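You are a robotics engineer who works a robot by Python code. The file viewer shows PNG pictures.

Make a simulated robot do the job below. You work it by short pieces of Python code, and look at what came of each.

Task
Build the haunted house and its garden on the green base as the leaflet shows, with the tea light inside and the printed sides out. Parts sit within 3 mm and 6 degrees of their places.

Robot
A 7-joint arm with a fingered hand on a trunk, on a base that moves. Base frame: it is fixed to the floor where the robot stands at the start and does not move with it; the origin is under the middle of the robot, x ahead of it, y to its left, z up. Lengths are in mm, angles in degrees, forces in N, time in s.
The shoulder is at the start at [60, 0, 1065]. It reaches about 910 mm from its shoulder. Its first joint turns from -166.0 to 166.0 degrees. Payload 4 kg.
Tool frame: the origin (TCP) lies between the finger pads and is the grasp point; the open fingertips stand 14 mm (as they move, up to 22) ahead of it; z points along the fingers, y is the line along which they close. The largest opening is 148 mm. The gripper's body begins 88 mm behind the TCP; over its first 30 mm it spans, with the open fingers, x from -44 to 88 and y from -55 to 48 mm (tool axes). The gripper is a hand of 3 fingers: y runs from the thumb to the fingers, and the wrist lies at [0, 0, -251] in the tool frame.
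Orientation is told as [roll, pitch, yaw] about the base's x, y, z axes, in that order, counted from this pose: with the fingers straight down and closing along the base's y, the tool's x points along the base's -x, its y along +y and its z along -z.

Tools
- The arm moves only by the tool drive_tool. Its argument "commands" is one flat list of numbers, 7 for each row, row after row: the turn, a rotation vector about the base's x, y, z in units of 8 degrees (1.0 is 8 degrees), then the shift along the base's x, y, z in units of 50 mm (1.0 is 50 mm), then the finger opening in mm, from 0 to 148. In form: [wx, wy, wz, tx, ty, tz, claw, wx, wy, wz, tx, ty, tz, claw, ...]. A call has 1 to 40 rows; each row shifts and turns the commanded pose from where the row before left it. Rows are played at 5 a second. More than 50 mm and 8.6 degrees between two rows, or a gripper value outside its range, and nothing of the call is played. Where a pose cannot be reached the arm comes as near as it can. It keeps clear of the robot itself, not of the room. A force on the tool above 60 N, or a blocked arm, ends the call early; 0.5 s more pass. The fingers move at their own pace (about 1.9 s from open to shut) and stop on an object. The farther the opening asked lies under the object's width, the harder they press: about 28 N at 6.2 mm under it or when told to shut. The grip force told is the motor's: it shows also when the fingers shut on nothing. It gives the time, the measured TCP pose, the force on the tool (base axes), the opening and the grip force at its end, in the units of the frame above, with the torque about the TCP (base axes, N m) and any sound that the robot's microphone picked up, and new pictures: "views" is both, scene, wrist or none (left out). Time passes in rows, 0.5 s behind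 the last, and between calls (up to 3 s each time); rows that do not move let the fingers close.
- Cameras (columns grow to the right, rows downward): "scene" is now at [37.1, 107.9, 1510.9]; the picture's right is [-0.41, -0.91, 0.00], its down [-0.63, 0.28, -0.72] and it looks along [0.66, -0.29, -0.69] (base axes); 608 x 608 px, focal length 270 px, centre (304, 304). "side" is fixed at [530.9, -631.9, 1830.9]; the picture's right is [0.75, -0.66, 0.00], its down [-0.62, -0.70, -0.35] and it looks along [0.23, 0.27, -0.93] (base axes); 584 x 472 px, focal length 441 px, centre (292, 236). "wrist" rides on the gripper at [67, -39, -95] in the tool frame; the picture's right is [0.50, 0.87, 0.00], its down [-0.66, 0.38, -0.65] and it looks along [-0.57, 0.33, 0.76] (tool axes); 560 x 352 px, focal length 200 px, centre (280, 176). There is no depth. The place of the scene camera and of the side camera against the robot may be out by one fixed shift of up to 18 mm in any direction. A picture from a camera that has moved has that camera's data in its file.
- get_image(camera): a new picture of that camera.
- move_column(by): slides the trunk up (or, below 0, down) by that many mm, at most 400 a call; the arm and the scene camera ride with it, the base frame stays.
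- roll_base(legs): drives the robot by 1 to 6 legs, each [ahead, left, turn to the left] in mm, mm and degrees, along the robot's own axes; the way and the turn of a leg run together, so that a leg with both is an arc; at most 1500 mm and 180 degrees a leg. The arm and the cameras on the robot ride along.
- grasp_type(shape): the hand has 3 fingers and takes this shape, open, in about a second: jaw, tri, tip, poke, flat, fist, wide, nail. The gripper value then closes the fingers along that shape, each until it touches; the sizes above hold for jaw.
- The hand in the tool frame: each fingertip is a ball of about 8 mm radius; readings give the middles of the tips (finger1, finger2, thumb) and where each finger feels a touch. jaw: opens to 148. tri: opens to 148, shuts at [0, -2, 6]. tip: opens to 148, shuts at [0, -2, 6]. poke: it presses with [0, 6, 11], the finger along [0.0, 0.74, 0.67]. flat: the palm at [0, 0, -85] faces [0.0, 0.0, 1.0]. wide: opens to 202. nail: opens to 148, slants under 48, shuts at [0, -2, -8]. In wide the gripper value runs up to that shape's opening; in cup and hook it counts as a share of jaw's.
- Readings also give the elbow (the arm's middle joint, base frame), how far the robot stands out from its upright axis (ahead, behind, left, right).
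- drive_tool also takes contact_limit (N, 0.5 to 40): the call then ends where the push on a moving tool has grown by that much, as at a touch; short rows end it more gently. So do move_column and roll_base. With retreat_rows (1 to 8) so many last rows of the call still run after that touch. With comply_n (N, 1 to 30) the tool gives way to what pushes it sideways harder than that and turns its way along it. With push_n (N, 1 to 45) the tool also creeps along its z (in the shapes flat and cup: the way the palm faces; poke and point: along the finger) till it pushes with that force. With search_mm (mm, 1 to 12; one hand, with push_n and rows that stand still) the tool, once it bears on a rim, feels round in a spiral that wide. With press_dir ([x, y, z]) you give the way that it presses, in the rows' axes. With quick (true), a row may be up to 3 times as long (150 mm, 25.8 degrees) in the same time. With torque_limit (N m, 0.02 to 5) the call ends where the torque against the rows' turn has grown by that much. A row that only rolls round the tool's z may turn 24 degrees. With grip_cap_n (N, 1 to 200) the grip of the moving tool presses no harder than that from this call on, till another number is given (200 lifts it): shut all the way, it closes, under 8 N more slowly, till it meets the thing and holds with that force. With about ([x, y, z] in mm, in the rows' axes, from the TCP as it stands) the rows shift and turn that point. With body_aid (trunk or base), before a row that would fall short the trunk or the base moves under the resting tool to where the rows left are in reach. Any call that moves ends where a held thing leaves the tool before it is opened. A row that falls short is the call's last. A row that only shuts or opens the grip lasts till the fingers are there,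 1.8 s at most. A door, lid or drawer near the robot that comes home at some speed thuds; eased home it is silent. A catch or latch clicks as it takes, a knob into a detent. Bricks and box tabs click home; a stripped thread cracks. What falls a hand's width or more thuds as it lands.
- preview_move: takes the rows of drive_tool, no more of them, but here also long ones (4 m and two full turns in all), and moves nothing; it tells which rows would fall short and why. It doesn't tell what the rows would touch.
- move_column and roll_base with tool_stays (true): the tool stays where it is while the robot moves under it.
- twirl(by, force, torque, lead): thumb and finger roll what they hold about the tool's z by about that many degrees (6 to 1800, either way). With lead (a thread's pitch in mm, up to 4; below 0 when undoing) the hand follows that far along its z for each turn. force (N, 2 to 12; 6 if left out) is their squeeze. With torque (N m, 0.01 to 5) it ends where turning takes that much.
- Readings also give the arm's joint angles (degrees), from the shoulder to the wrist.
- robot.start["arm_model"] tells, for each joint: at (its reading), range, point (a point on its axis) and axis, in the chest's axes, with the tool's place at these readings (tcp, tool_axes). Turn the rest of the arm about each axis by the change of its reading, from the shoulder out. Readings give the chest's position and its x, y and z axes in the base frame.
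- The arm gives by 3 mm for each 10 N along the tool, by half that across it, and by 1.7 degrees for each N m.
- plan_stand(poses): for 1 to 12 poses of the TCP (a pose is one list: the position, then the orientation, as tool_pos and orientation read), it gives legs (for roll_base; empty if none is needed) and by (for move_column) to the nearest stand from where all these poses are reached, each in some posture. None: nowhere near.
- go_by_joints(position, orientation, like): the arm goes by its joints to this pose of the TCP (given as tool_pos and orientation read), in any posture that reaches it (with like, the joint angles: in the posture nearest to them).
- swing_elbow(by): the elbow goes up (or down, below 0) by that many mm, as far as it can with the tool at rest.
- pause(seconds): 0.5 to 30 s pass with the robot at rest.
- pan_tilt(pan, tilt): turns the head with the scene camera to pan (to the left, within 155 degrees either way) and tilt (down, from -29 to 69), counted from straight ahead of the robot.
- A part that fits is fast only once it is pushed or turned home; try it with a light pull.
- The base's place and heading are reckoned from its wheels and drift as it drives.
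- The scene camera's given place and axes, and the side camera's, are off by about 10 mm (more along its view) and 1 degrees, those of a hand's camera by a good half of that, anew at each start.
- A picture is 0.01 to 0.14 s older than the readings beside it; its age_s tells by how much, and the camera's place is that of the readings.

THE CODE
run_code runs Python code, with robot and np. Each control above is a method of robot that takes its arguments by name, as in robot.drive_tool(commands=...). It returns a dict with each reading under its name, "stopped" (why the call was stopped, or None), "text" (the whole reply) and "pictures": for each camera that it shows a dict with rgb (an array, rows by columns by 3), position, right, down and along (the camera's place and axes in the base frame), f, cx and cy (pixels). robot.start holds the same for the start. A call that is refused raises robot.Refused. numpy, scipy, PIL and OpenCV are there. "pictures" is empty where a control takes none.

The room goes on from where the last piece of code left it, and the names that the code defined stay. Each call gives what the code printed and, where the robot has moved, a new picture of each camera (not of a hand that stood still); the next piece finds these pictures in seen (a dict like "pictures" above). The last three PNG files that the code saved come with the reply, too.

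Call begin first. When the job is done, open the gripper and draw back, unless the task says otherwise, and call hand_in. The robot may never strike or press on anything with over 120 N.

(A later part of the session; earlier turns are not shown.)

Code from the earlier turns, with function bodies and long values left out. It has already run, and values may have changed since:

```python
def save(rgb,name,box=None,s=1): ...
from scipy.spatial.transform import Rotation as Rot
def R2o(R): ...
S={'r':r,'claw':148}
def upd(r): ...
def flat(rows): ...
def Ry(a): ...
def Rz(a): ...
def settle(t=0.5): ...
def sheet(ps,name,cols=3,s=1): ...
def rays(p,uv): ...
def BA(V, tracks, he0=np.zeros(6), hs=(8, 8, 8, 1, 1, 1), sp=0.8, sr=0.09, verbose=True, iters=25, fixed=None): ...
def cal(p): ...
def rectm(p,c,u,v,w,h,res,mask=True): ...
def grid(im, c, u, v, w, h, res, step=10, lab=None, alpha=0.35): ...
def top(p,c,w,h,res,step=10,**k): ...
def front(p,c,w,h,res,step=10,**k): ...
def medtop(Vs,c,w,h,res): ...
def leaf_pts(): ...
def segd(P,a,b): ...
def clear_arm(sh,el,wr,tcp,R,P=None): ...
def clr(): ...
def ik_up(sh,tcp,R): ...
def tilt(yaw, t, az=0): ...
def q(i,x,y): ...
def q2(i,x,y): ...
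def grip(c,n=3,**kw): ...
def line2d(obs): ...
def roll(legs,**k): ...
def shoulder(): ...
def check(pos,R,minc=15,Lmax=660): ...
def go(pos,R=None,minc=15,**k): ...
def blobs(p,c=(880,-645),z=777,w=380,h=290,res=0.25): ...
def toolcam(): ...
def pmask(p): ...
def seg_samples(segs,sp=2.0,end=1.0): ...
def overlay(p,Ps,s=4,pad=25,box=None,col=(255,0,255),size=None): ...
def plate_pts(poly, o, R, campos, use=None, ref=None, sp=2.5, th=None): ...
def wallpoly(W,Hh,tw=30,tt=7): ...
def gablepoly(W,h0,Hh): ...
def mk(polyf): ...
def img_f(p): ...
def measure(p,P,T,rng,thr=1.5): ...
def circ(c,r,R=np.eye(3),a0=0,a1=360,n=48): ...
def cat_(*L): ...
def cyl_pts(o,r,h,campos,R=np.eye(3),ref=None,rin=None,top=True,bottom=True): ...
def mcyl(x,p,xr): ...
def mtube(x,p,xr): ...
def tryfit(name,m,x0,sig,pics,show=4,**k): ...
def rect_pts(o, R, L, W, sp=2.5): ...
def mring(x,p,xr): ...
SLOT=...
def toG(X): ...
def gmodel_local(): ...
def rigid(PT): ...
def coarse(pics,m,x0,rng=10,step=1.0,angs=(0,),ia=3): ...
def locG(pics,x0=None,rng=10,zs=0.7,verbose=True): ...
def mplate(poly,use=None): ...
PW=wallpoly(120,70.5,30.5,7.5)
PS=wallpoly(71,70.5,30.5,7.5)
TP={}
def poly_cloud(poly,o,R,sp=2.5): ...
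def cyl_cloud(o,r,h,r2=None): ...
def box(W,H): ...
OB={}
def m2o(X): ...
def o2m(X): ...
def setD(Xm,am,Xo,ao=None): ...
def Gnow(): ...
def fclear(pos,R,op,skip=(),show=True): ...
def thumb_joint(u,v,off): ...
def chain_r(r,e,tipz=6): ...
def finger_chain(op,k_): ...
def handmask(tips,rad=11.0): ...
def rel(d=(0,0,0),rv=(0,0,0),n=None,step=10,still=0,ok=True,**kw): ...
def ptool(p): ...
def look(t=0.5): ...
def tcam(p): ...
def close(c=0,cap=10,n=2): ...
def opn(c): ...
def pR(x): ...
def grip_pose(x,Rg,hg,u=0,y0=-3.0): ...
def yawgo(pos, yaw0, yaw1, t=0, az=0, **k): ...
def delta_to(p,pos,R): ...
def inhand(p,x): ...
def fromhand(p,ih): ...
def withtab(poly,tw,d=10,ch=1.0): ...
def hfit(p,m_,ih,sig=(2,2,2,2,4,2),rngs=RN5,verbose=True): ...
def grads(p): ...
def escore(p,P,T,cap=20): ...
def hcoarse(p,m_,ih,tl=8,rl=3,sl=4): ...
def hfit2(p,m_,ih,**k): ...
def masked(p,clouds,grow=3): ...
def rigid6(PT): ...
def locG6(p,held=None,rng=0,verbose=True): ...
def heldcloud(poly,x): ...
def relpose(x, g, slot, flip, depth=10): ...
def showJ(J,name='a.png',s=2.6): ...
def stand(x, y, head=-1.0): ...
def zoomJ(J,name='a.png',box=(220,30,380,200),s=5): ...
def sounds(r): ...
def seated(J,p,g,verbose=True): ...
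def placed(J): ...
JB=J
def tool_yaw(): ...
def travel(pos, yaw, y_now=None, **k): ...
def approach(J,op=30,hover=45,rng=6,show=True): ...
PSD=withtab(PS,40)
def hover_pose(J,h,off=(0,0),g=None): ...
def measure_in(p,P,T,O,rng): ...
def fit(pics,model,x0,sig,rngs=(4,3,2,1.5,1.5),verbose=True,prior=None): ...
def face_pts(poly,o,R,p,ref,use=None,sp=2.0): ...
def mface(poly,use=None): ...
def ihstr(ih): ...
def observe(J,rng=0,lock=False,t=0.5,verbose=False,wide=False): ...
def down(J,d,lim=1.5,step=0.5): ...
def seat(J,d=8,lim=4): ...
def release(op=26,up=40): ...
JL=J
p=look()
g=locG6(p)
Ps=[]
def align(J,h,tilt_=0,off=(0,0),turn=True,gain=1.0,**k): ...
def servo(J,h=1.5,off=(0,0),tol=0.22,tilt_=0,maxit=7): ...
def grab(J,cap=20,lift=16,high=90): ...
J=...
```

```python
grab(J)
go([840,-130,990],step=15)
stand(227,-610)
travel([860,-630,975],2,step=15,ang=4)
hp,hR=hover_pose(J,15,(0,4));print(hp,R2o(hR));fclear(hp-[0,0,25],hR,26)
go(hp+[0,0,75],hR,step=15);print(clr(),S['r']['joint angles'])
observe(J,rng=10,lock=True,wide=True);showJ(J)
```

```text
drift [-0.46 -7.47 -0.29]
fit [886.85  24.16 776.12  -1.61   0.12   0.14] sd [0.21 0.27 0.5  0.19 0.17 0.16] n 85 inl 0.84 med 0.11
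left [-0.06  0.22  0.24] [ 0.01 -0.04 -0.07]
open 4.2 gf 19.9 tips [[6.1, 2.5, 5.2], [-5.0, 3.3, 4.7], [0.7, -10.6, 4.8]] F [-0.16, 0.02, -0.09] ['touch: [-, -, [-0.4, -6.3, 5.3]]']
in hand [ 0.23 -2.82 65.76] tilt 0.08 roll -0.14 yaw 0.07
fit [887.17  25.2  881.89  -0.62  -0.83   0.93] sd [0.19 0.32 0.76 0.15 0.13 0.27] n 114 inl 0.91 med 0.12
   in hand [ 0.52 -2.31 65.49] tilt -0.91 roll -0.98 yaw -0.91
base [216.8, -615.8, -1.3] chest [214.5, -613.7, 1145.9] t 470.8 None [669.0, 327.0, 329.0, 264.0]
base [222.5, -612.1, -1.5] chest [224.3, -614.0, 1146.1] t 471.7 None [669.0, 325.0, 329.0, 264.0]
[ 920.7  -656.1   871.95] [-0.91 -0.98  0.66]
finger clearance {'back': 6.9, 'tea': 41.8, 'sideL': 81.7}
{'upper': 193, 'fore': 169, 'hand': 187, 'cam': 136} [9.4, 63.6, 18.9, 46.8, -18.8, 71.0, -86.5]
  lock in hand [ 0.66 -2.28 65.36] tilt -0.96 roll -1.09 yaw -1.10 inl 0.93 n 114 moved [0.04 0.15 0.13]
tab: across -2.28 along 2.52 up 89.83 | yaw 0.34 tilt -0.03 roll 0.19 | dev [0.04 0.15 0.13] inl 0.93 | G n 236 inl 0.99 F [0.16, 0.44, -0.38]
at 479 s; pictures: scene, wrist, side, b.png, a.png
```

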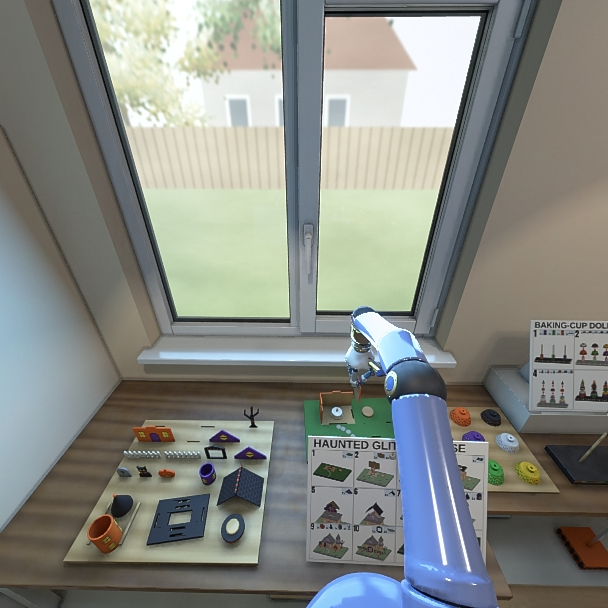

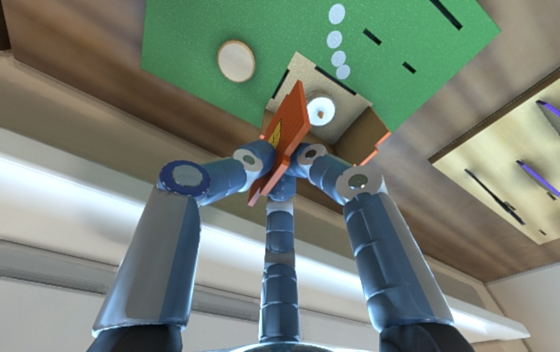

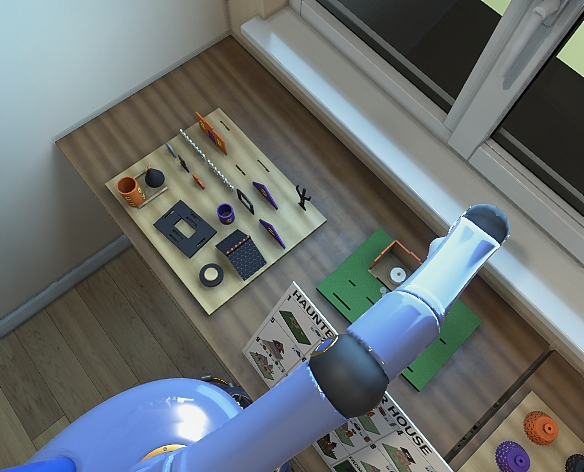

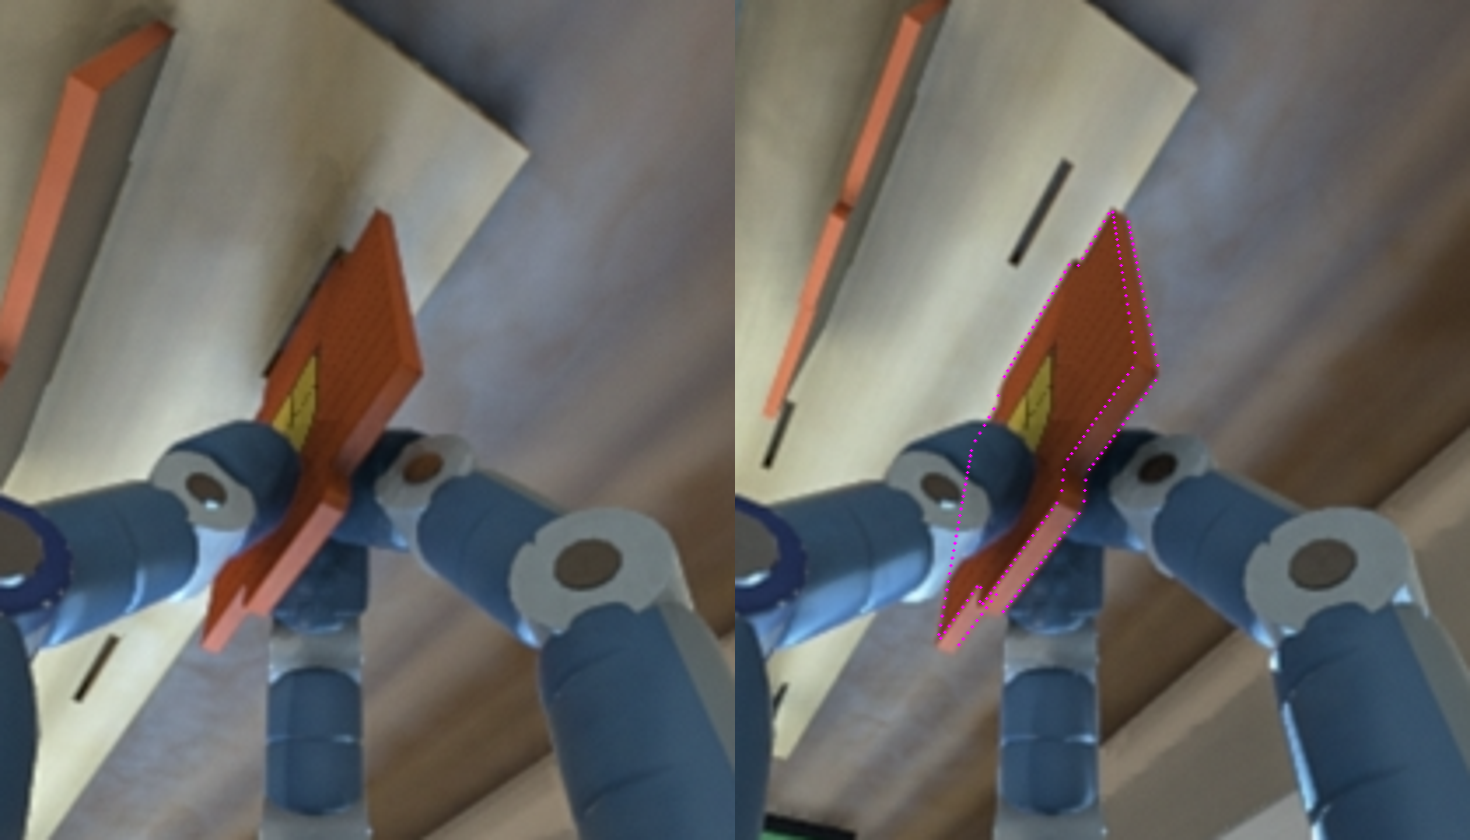

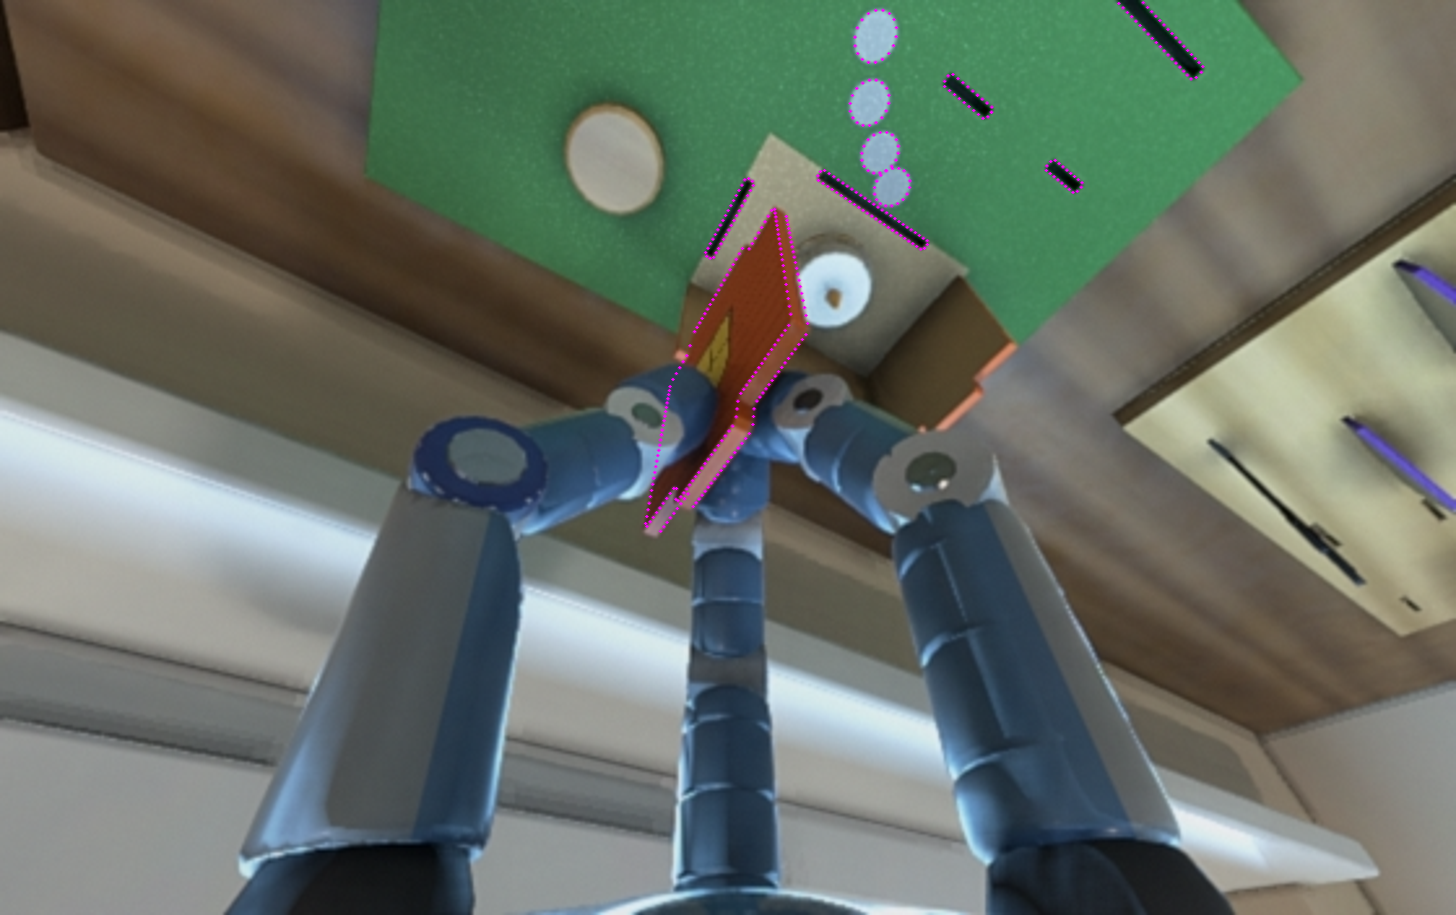

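```python
align(J,30,off=(0,3),step=5);observe(J,lock=True)
align(J,8,off=(0,1.5));observe(J)
servo(J);down(J,6);zoomJ(J)
```

```text
lock in hand [ 0.62 -2.23 65.16] tilt -1.04 roll -1.03 yaw -1.08 inl 0.91 n 116 moved [ 0.07 -0.05  0.2 ]
tab: across 0.42 along 2.87 up 30.45 | yaw -0.15 tilt -0.13 roll -0.19 | dev [ 0.07 -0.05  0.2 ] inl 0.91 | G n 215 inl 0.99 F [0.27, -0.26, -0.38]
tab: across -0.07 along 0.99 up 8.52 | yaw -0.15 tilt 0.00 roll -0.18 | dev [-0.03  0.01  0.12] inl 0.95 | G n 197 inl 1.00 F [-0.06, -0.21, -0.3]
tab: across -0.04 along -0.27 up 1.55 | yaw -0.14 tilt -0.05 roll -0.22 | dev [ 0.23 -0.12 -0.22] inl 0.93 | G n 193 inl 0.99 F [-0.02, -0.26, -0.33]
tab: across 0.12 along 0.08 up -4.22 | yaw -0.15 tilt -0.09 roll -0.29 | dev [ 0.7  -0.85 -0.25] inl 0.90 | G n 190 inl 1.00 F [0.39, 0.1, 0.06]
at 489 s; pictures: scene, wrist, side, a.png
```

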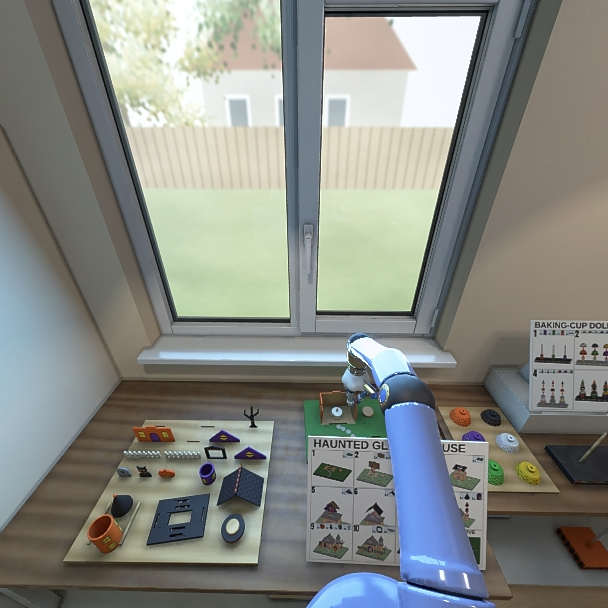

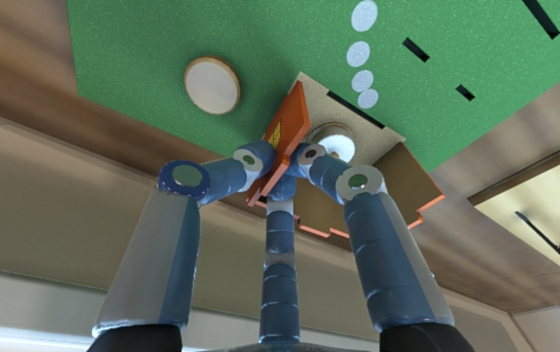

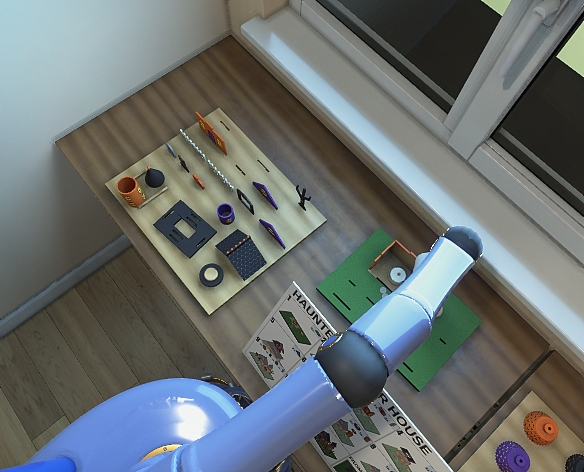

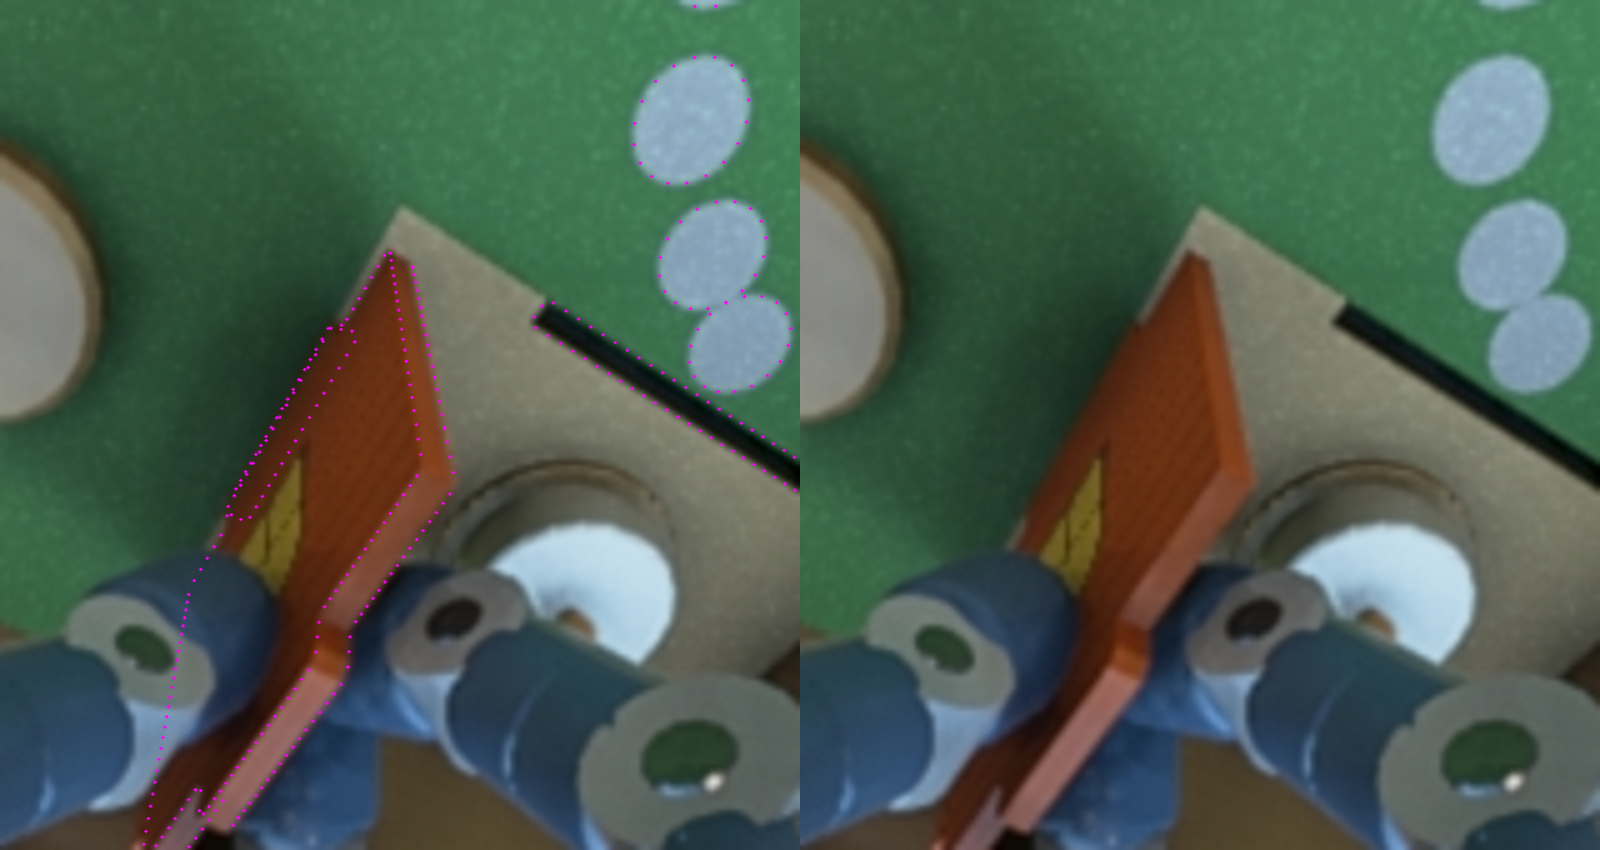

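```python
seat(J,7.5);release(20);placed(J);JR=J
go([905,-620,915],tilt(-30,0),claw=110);p=look();g=locG6(p)
Ps=[]
for K in (JB,JL,JR): x,m_=seated(K,p,g);Ps.append(m_(x,p,x)[0])
save(overlay(p,Ps,s=2.6,box=[0,0,560,352]),'c.png')
PFR=withtab(PW,64)
J=dict(name='front',key='front',xm=TP['front'],poly0=PW,poly=PFR,RG=tilt(-90,0),hg=52,slot=SLOT['front'],flip=0,loc=locG6)
go([840,-610,985],tilt(-90,0),claw=30)
stand(219,-200)
go([830,0,950])
approach(J,rng=9);print(S['r']['joint angles'])
```

```text
tab: across 0.57 along -0.19 up -12.02 | yaw -0.14 tilt -0.02 roll -0.15 | dev [ 1.82 -2.12 -0.47] inl 0.92 | G n 178 inl 1.00 F [0.25, 0.23, -0.08]
G [ 921.28 -600.89  781.54    1.33   -0.01    0.03] sd [0.07 0.1  0.32 0.04] n 185 inl 0.99 med 0.08
back seated: offset [-0.29  1.04 -0.75] angles [-0.75  0.03  0.54] inl 0.78 n 144
sideL seated: offset [-0.23 -0.35 -1.74] angles [ 0.3  -0.32 -0.03] inl 0.93 n 91
sideR seated: offset [ 0.09  0.47 -1.73] angles [ 0.44 -0.23  0.12] inl 0.91 n 112
base [218.4, -201.9, -1.4] chest [218.2, -199.9, 1146.5] t 504.6 None [664.0, 324.0, 330.0, 321.0]
finger clearance {'fenceA': 27.8, 'fenceB': 55.5, 'cat': 66.6, 'tomb': 73.2}
fit [830.31   3.12 776.57  -1.7   -0.19   0.02] sd [0.16 0.14 0.42 0.1  0.14 0.14] n 124 inl 0.87 med 0.06
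[-21.1, 59.3, 1.3, 66.0, -1.0, 54.7, 22.4]
at 507 s; pictures: scene, wrist, side, c.png, a.png
```

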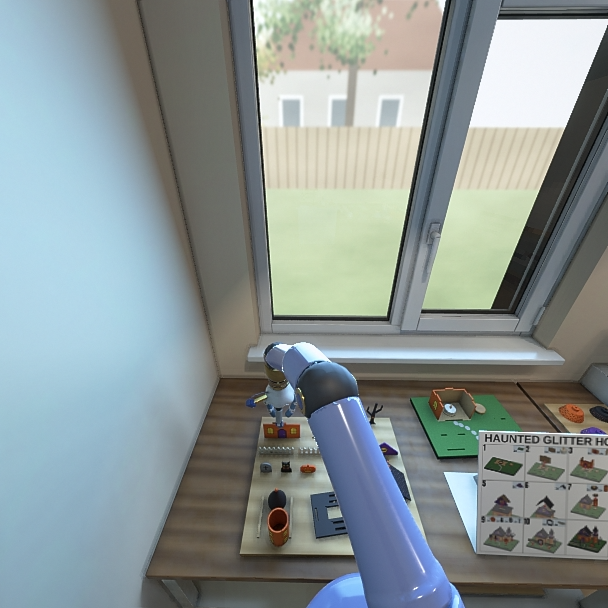

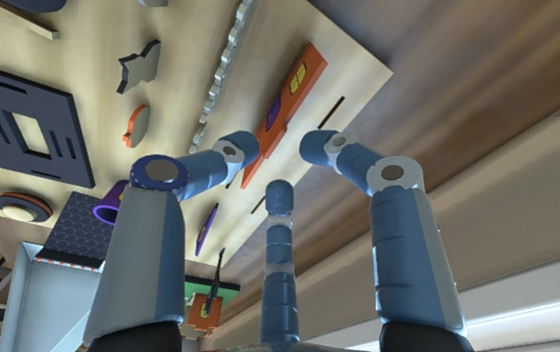

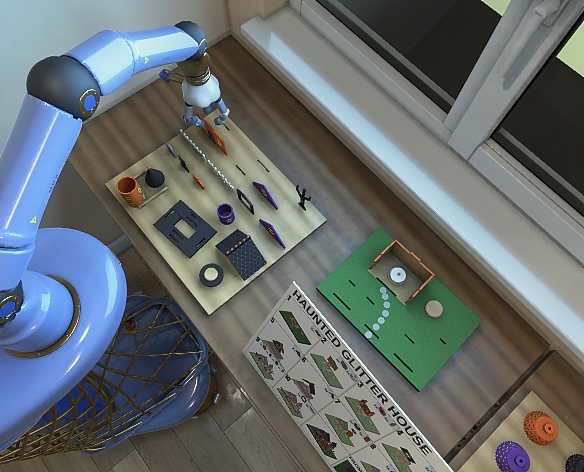

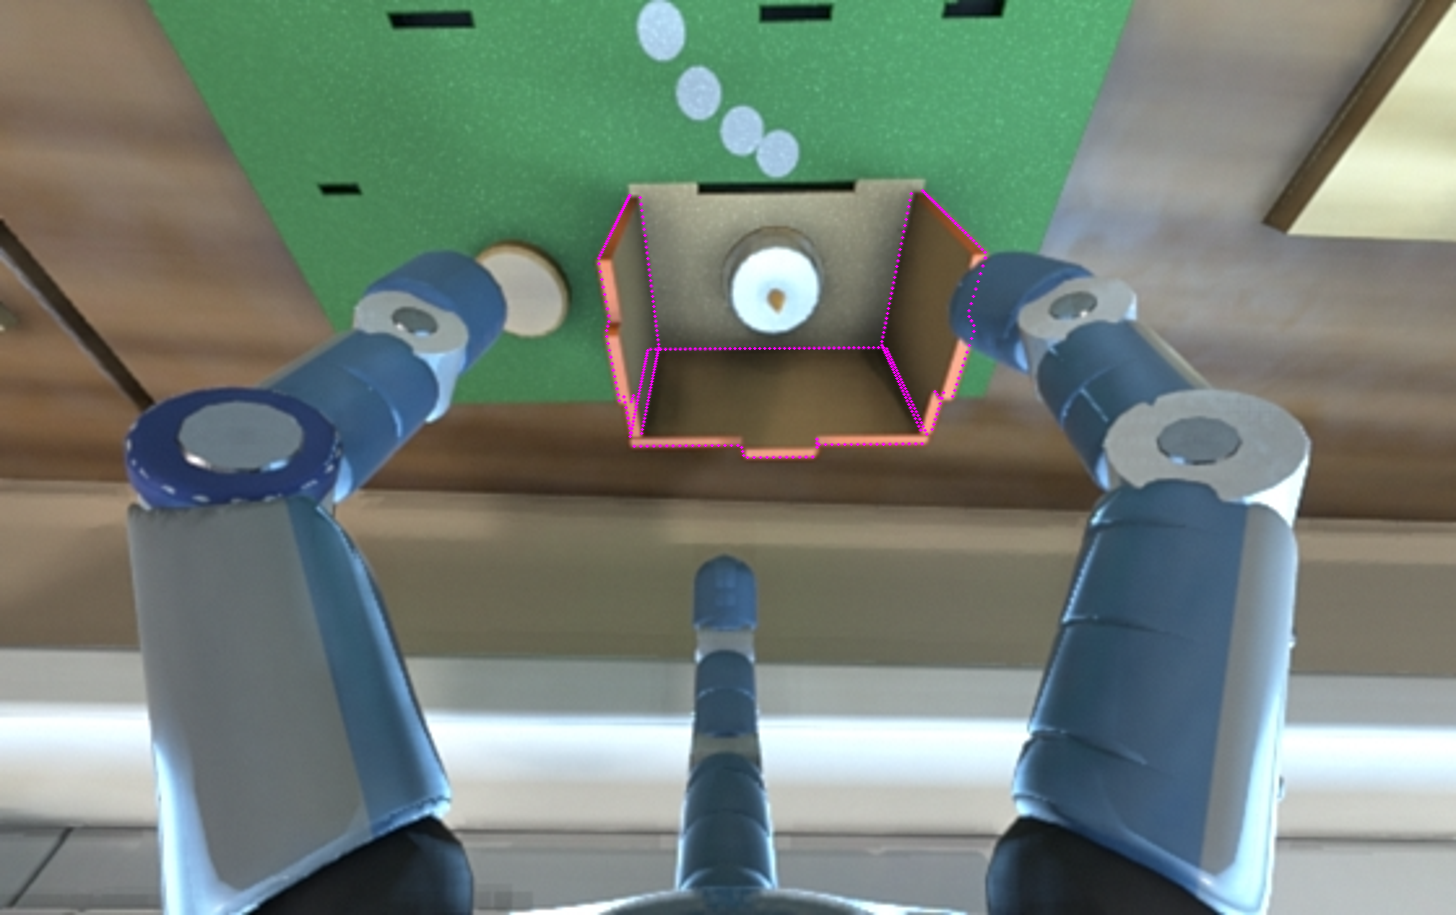

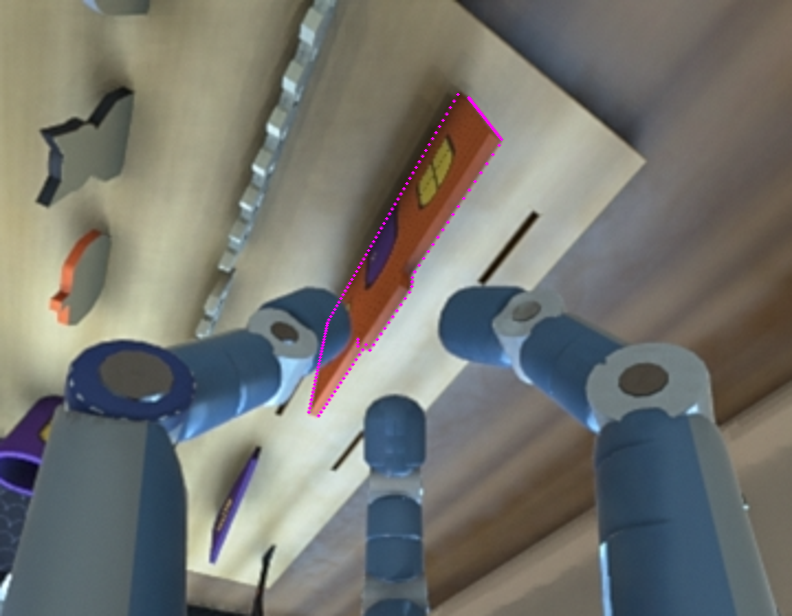

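```python
grab(J)
go([840,-200,990],step=15)
stand(219,-560)
hp,hR=hover_pose(J,15,(-4,0));print(hp,R2o(hR));fclear(hp-[0,0,25],hR,26)
go(hp+[-10,0,80],hR,step=15);print(clr(),S['r']['joint angles'])
observe(J,rng=10,lock=True,wide=True);showJ(J)
```

```text
drift [-2.45 -9.47 -0.61]
fit [830.51   4.37 777.07  -1.83  -0.24  -0.  ] sd [0.11 0.11 0.32 0.08 0.11 0.11] n 118 inl 0.96 med 0.08
left [0.07 0.29 0.54] [ 0.21 -0.04 -0.23]
open 4.2 gf 20.3 tips [[5.7, 4.1, 3.8], [-4.7, 4.3, 5.9], [0.1, -9.7, 5.2]] F [-0.52, -0.21, -0.03] ['touch: [-, -, [-0.5, -5.5, 5.5]]']
in hand [ 0.52 -2.71 57.46] tilt -0.27 roll -0.21 yaw 0.23
fit [830.51   1.69 882.42  -1.73  -1.09  -0.38] sd [0.11 0.36 0.43 0.16 0.09 0.38] n 187 inl 0.97 med 0.06
   in hand [-1.25 -0.89 57.48] tilt -1.16 roll 0.09 yaw 0.17
base [213.6, -563.3, -1.6] chest [214.5, -563.8, 1147.6] t 526.3 None [669.0, 324.0, 329.0, 314.0]
[ 880.72 -603.46  863.95] [ -1.16   0.09 -88.59]
finger clearance {'sideL': 10.5, 'sideR': 12.4, 'tea': 27.2, 'back': 46.4}
{'upper': 241, 'fore': 181, 'hand': 137, 'cam': 115} [2.6, 55.1, 1.0, 62.1, -0.8, 64.0, -4.5]
  lock in hand [-1.26 -0.79 57.44] tilt -1.29 roll 0.49 yaw 0.23 inl 0.92 n 185 moved [ 0.12 -0.08  0.03]
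tab: across -15.29 along 1.84 up 95.20 | yaw -0.10 tilt -0.09 roll -0.36 | dev [ 0.12 -0.08  0.03] inl 0.92 | G n 297 inl 1.00 F [0.05, 0.0, -0.15]
at 528 s; pictures: scene, wrist, side, b.png, a.png
```

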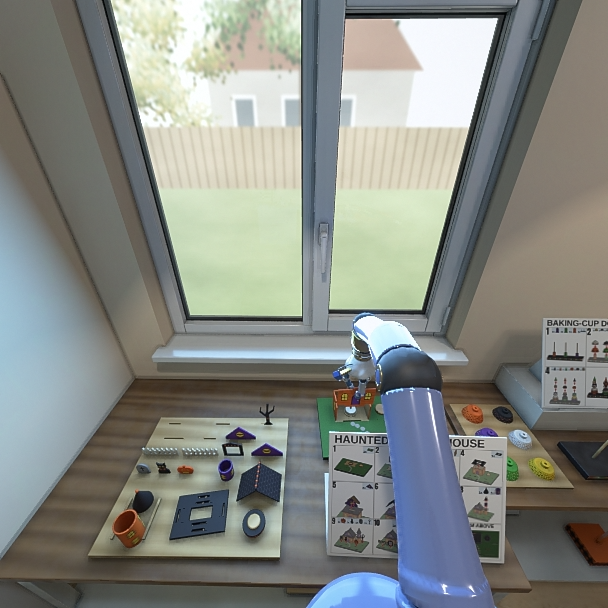

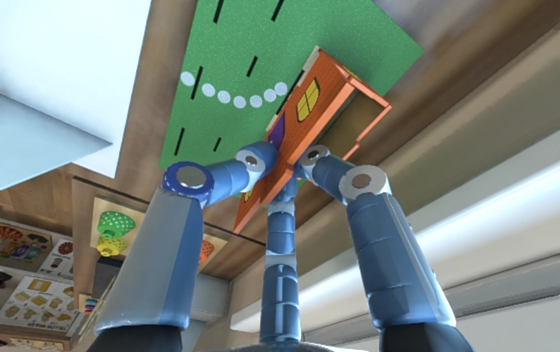

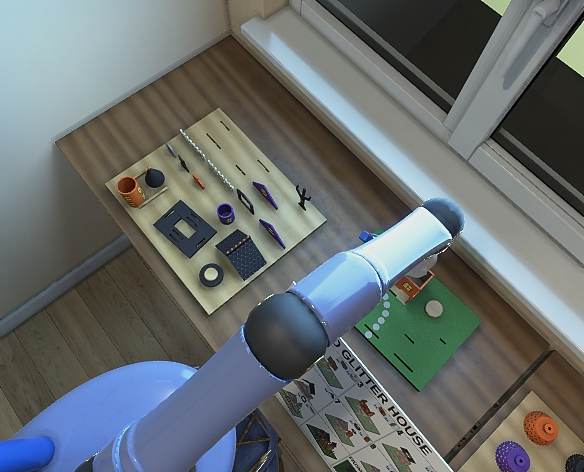

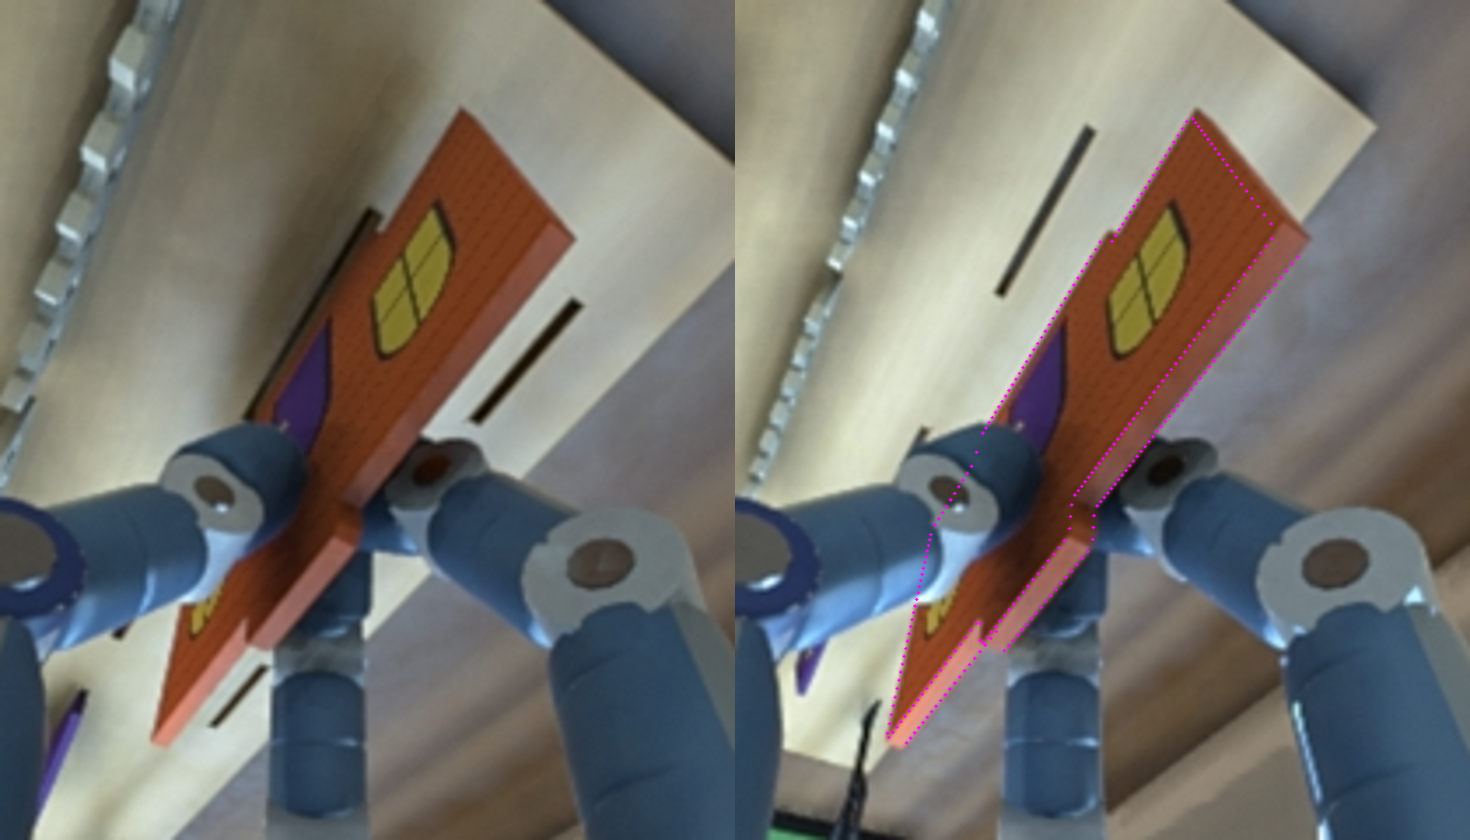

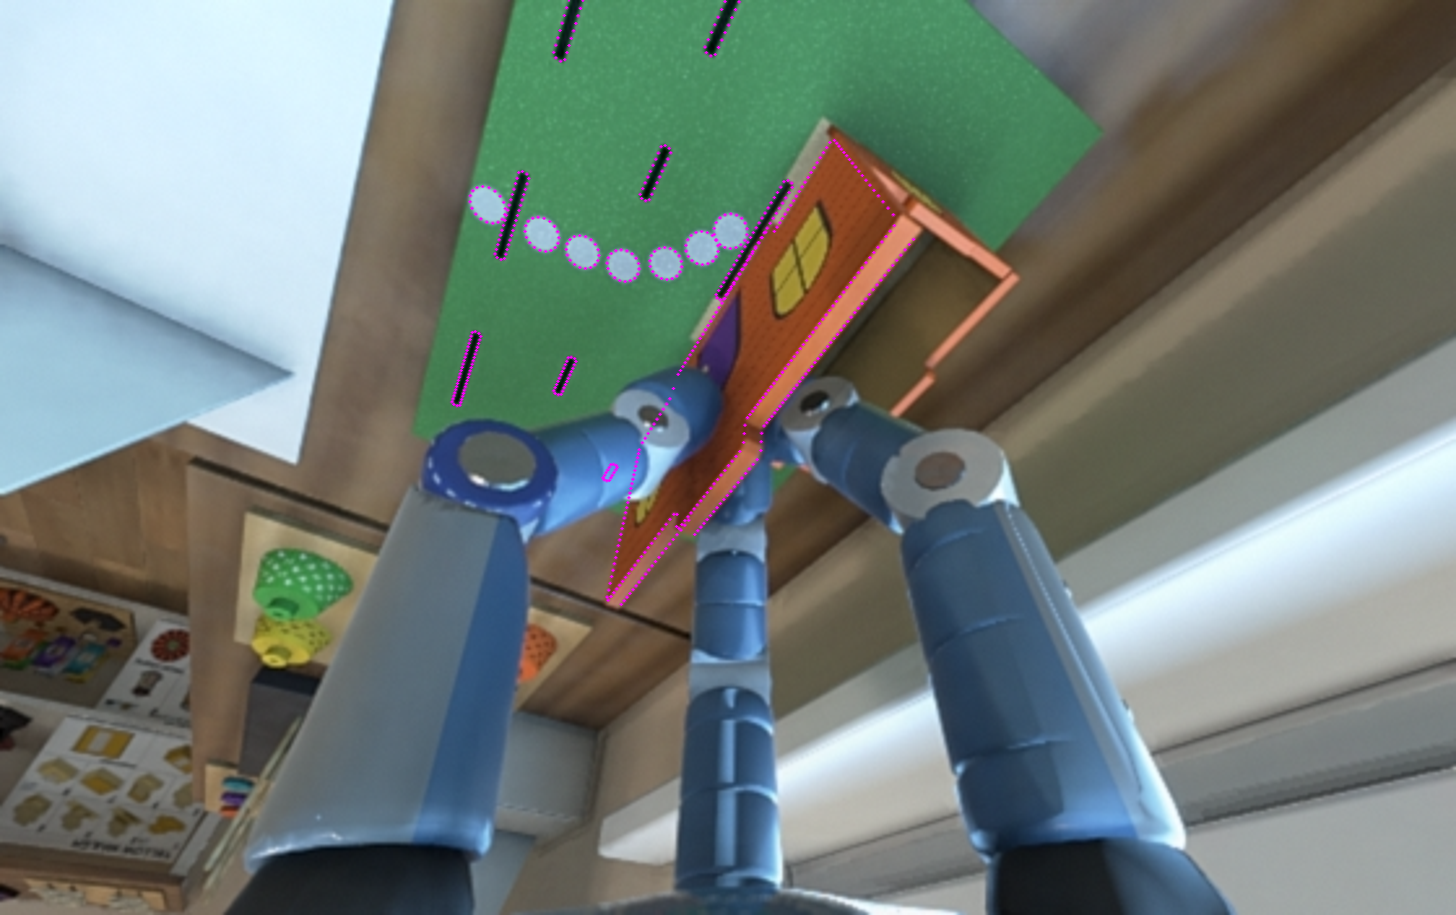

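```python
rel([-25,0,-10],step=6)
J['m']=mplate(PFR);observe(J,lock=True,wide=True);observe(J,lock=True);zoomJ(J,box=(220,20,380,250),s=4)
```

```text
lock in hand [ 0.3  -0.86 56.47] tilt -1.72 roll 0.30 yaw 0.21 inl 0.93 n 109 moved [0.02 1.58 0.99]
tab: across -39.77 along 4.51 up 86.34 | yaw -0.08 tilt -0.63 roll -0.13 | dev [0.02 1.58 0.99] inl 0.93 | G n 236 inl 0.99 F [0.27, 0.24, -0.37]
  lock in hand [ 0.32 -0.88 56.34] tilt -1.74 roll 0.28 yaw 0.18 inl 0.93 n 110 moved [-0.01  0.02  0.13]
tab: across -39.75 along 4.50 up 86.45 | yaw -0.07 tilt -0.66 roll -0.10 | dev [-0.01  0.02  0.13] inl 0.93 | G n 236 inl 0.99 F [0.07, 0.4, 0.17]
at 531 s; pictures: scene, wrist, side, a.png
```

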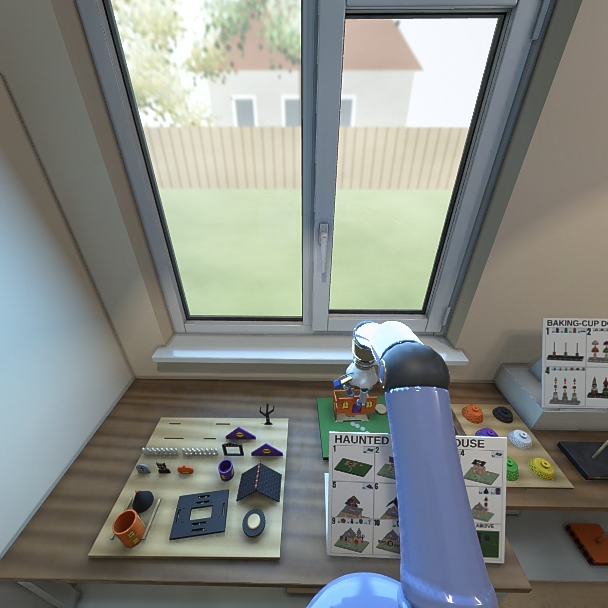

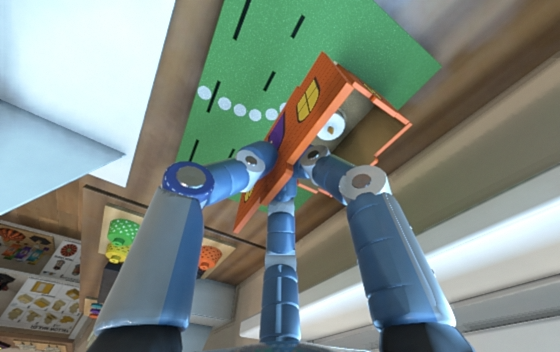

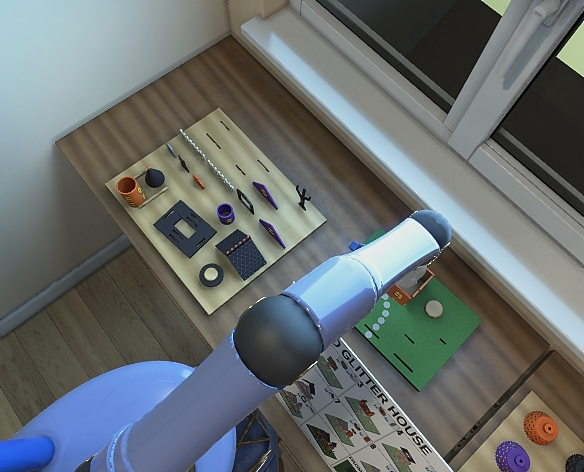

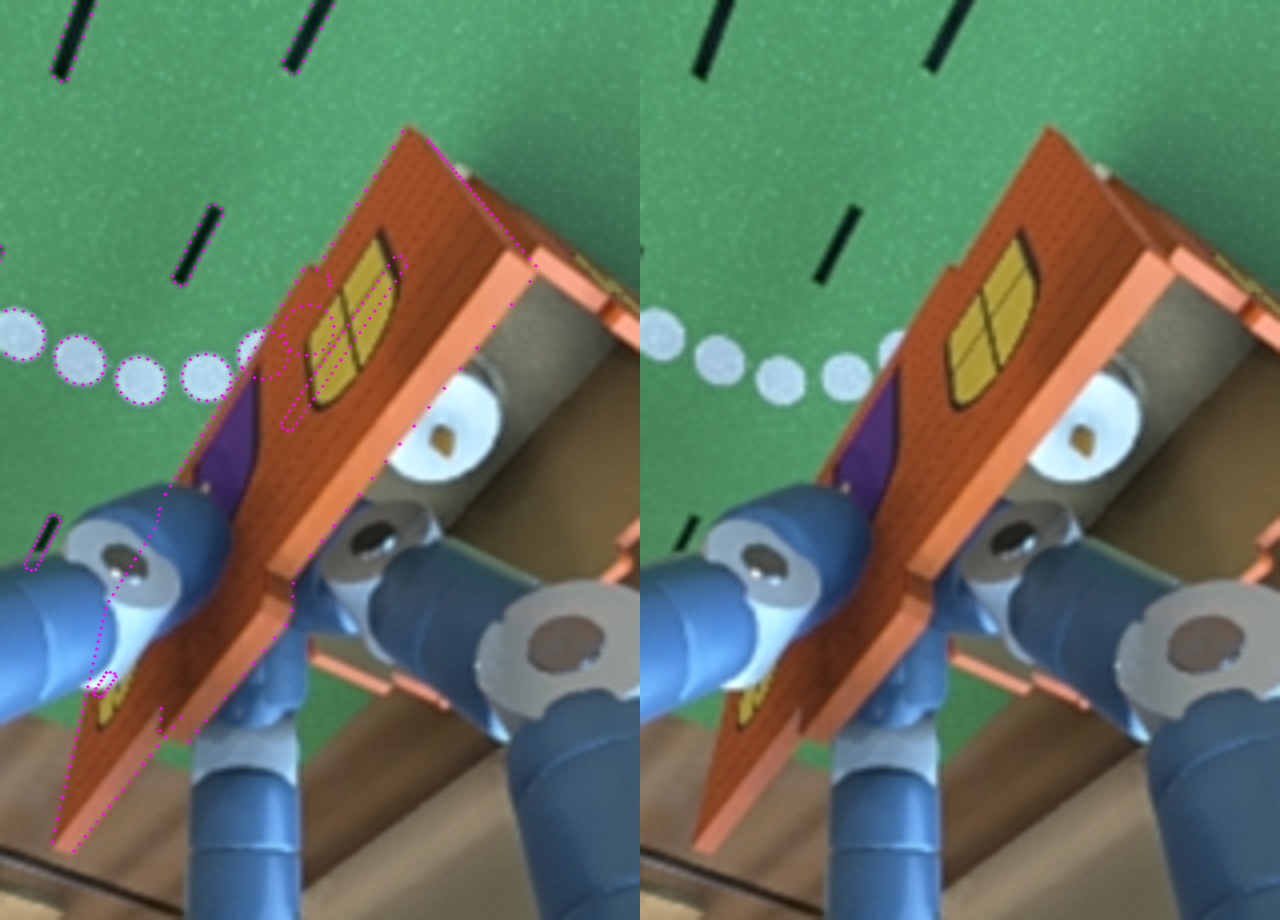

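```python
align(J,84,off=(-4,0),step=6);observe(J)
align(J,25,off=(-3,0),step=4,contact_limit=2);observe(J)
align(J,7,off=(-1,0),step=3,contact_limit=2);observe(J)
servo(J,off=(-0.05,0));down(J,6);zoomJ(J)
```

```text
tab: across -4.34 along -0.78 up 83.01 | yaw -0.06 tilt -0.02 roll -0.14 | dev [0.1  0.22 0.09] inl 0.91 | G n 329 inl 0.98 F [0.08, 0.02, -0.3]
tab: across -3.62 along -0.10 up 25.19 | yaw -0.07 tilt -0.01 roll -0.12 | dev [0.21 0.16 0.12] inl 0.92 | G n 263 inl 0.98 F [-0.11, -0.09, -0.14]
tab: across 0.32 along -0.32 up 7.53 | yaw -0.08 tilt -0.02 roll -0.08 | dev [ 0.1  -0.    0.03] inl 0.91 | G n 246 inl 0.98 F [-0.08, 0.28, -0.58]
tab: across -0.22 along -0.16 up 1.04 | yaw -0.06 tilt -0.02 roll -0.10 | dev [ 0.19 -0.14  0.04] inl 0.88 | G n 245 inl 0.99 F [-0.26, 0.01, 0.12]
tab: across -0.14 along 0.08 up -4.59 | yaw -0.08 tilt 0.06 roll -0.08 | dev [0.54 0.63 0.8 ] inl 0.71 | G n 244 inl 0.99 F [-0.06, -0.09, -0.49]
at 543 s; pictures: scene, wrist, side, a.png
```

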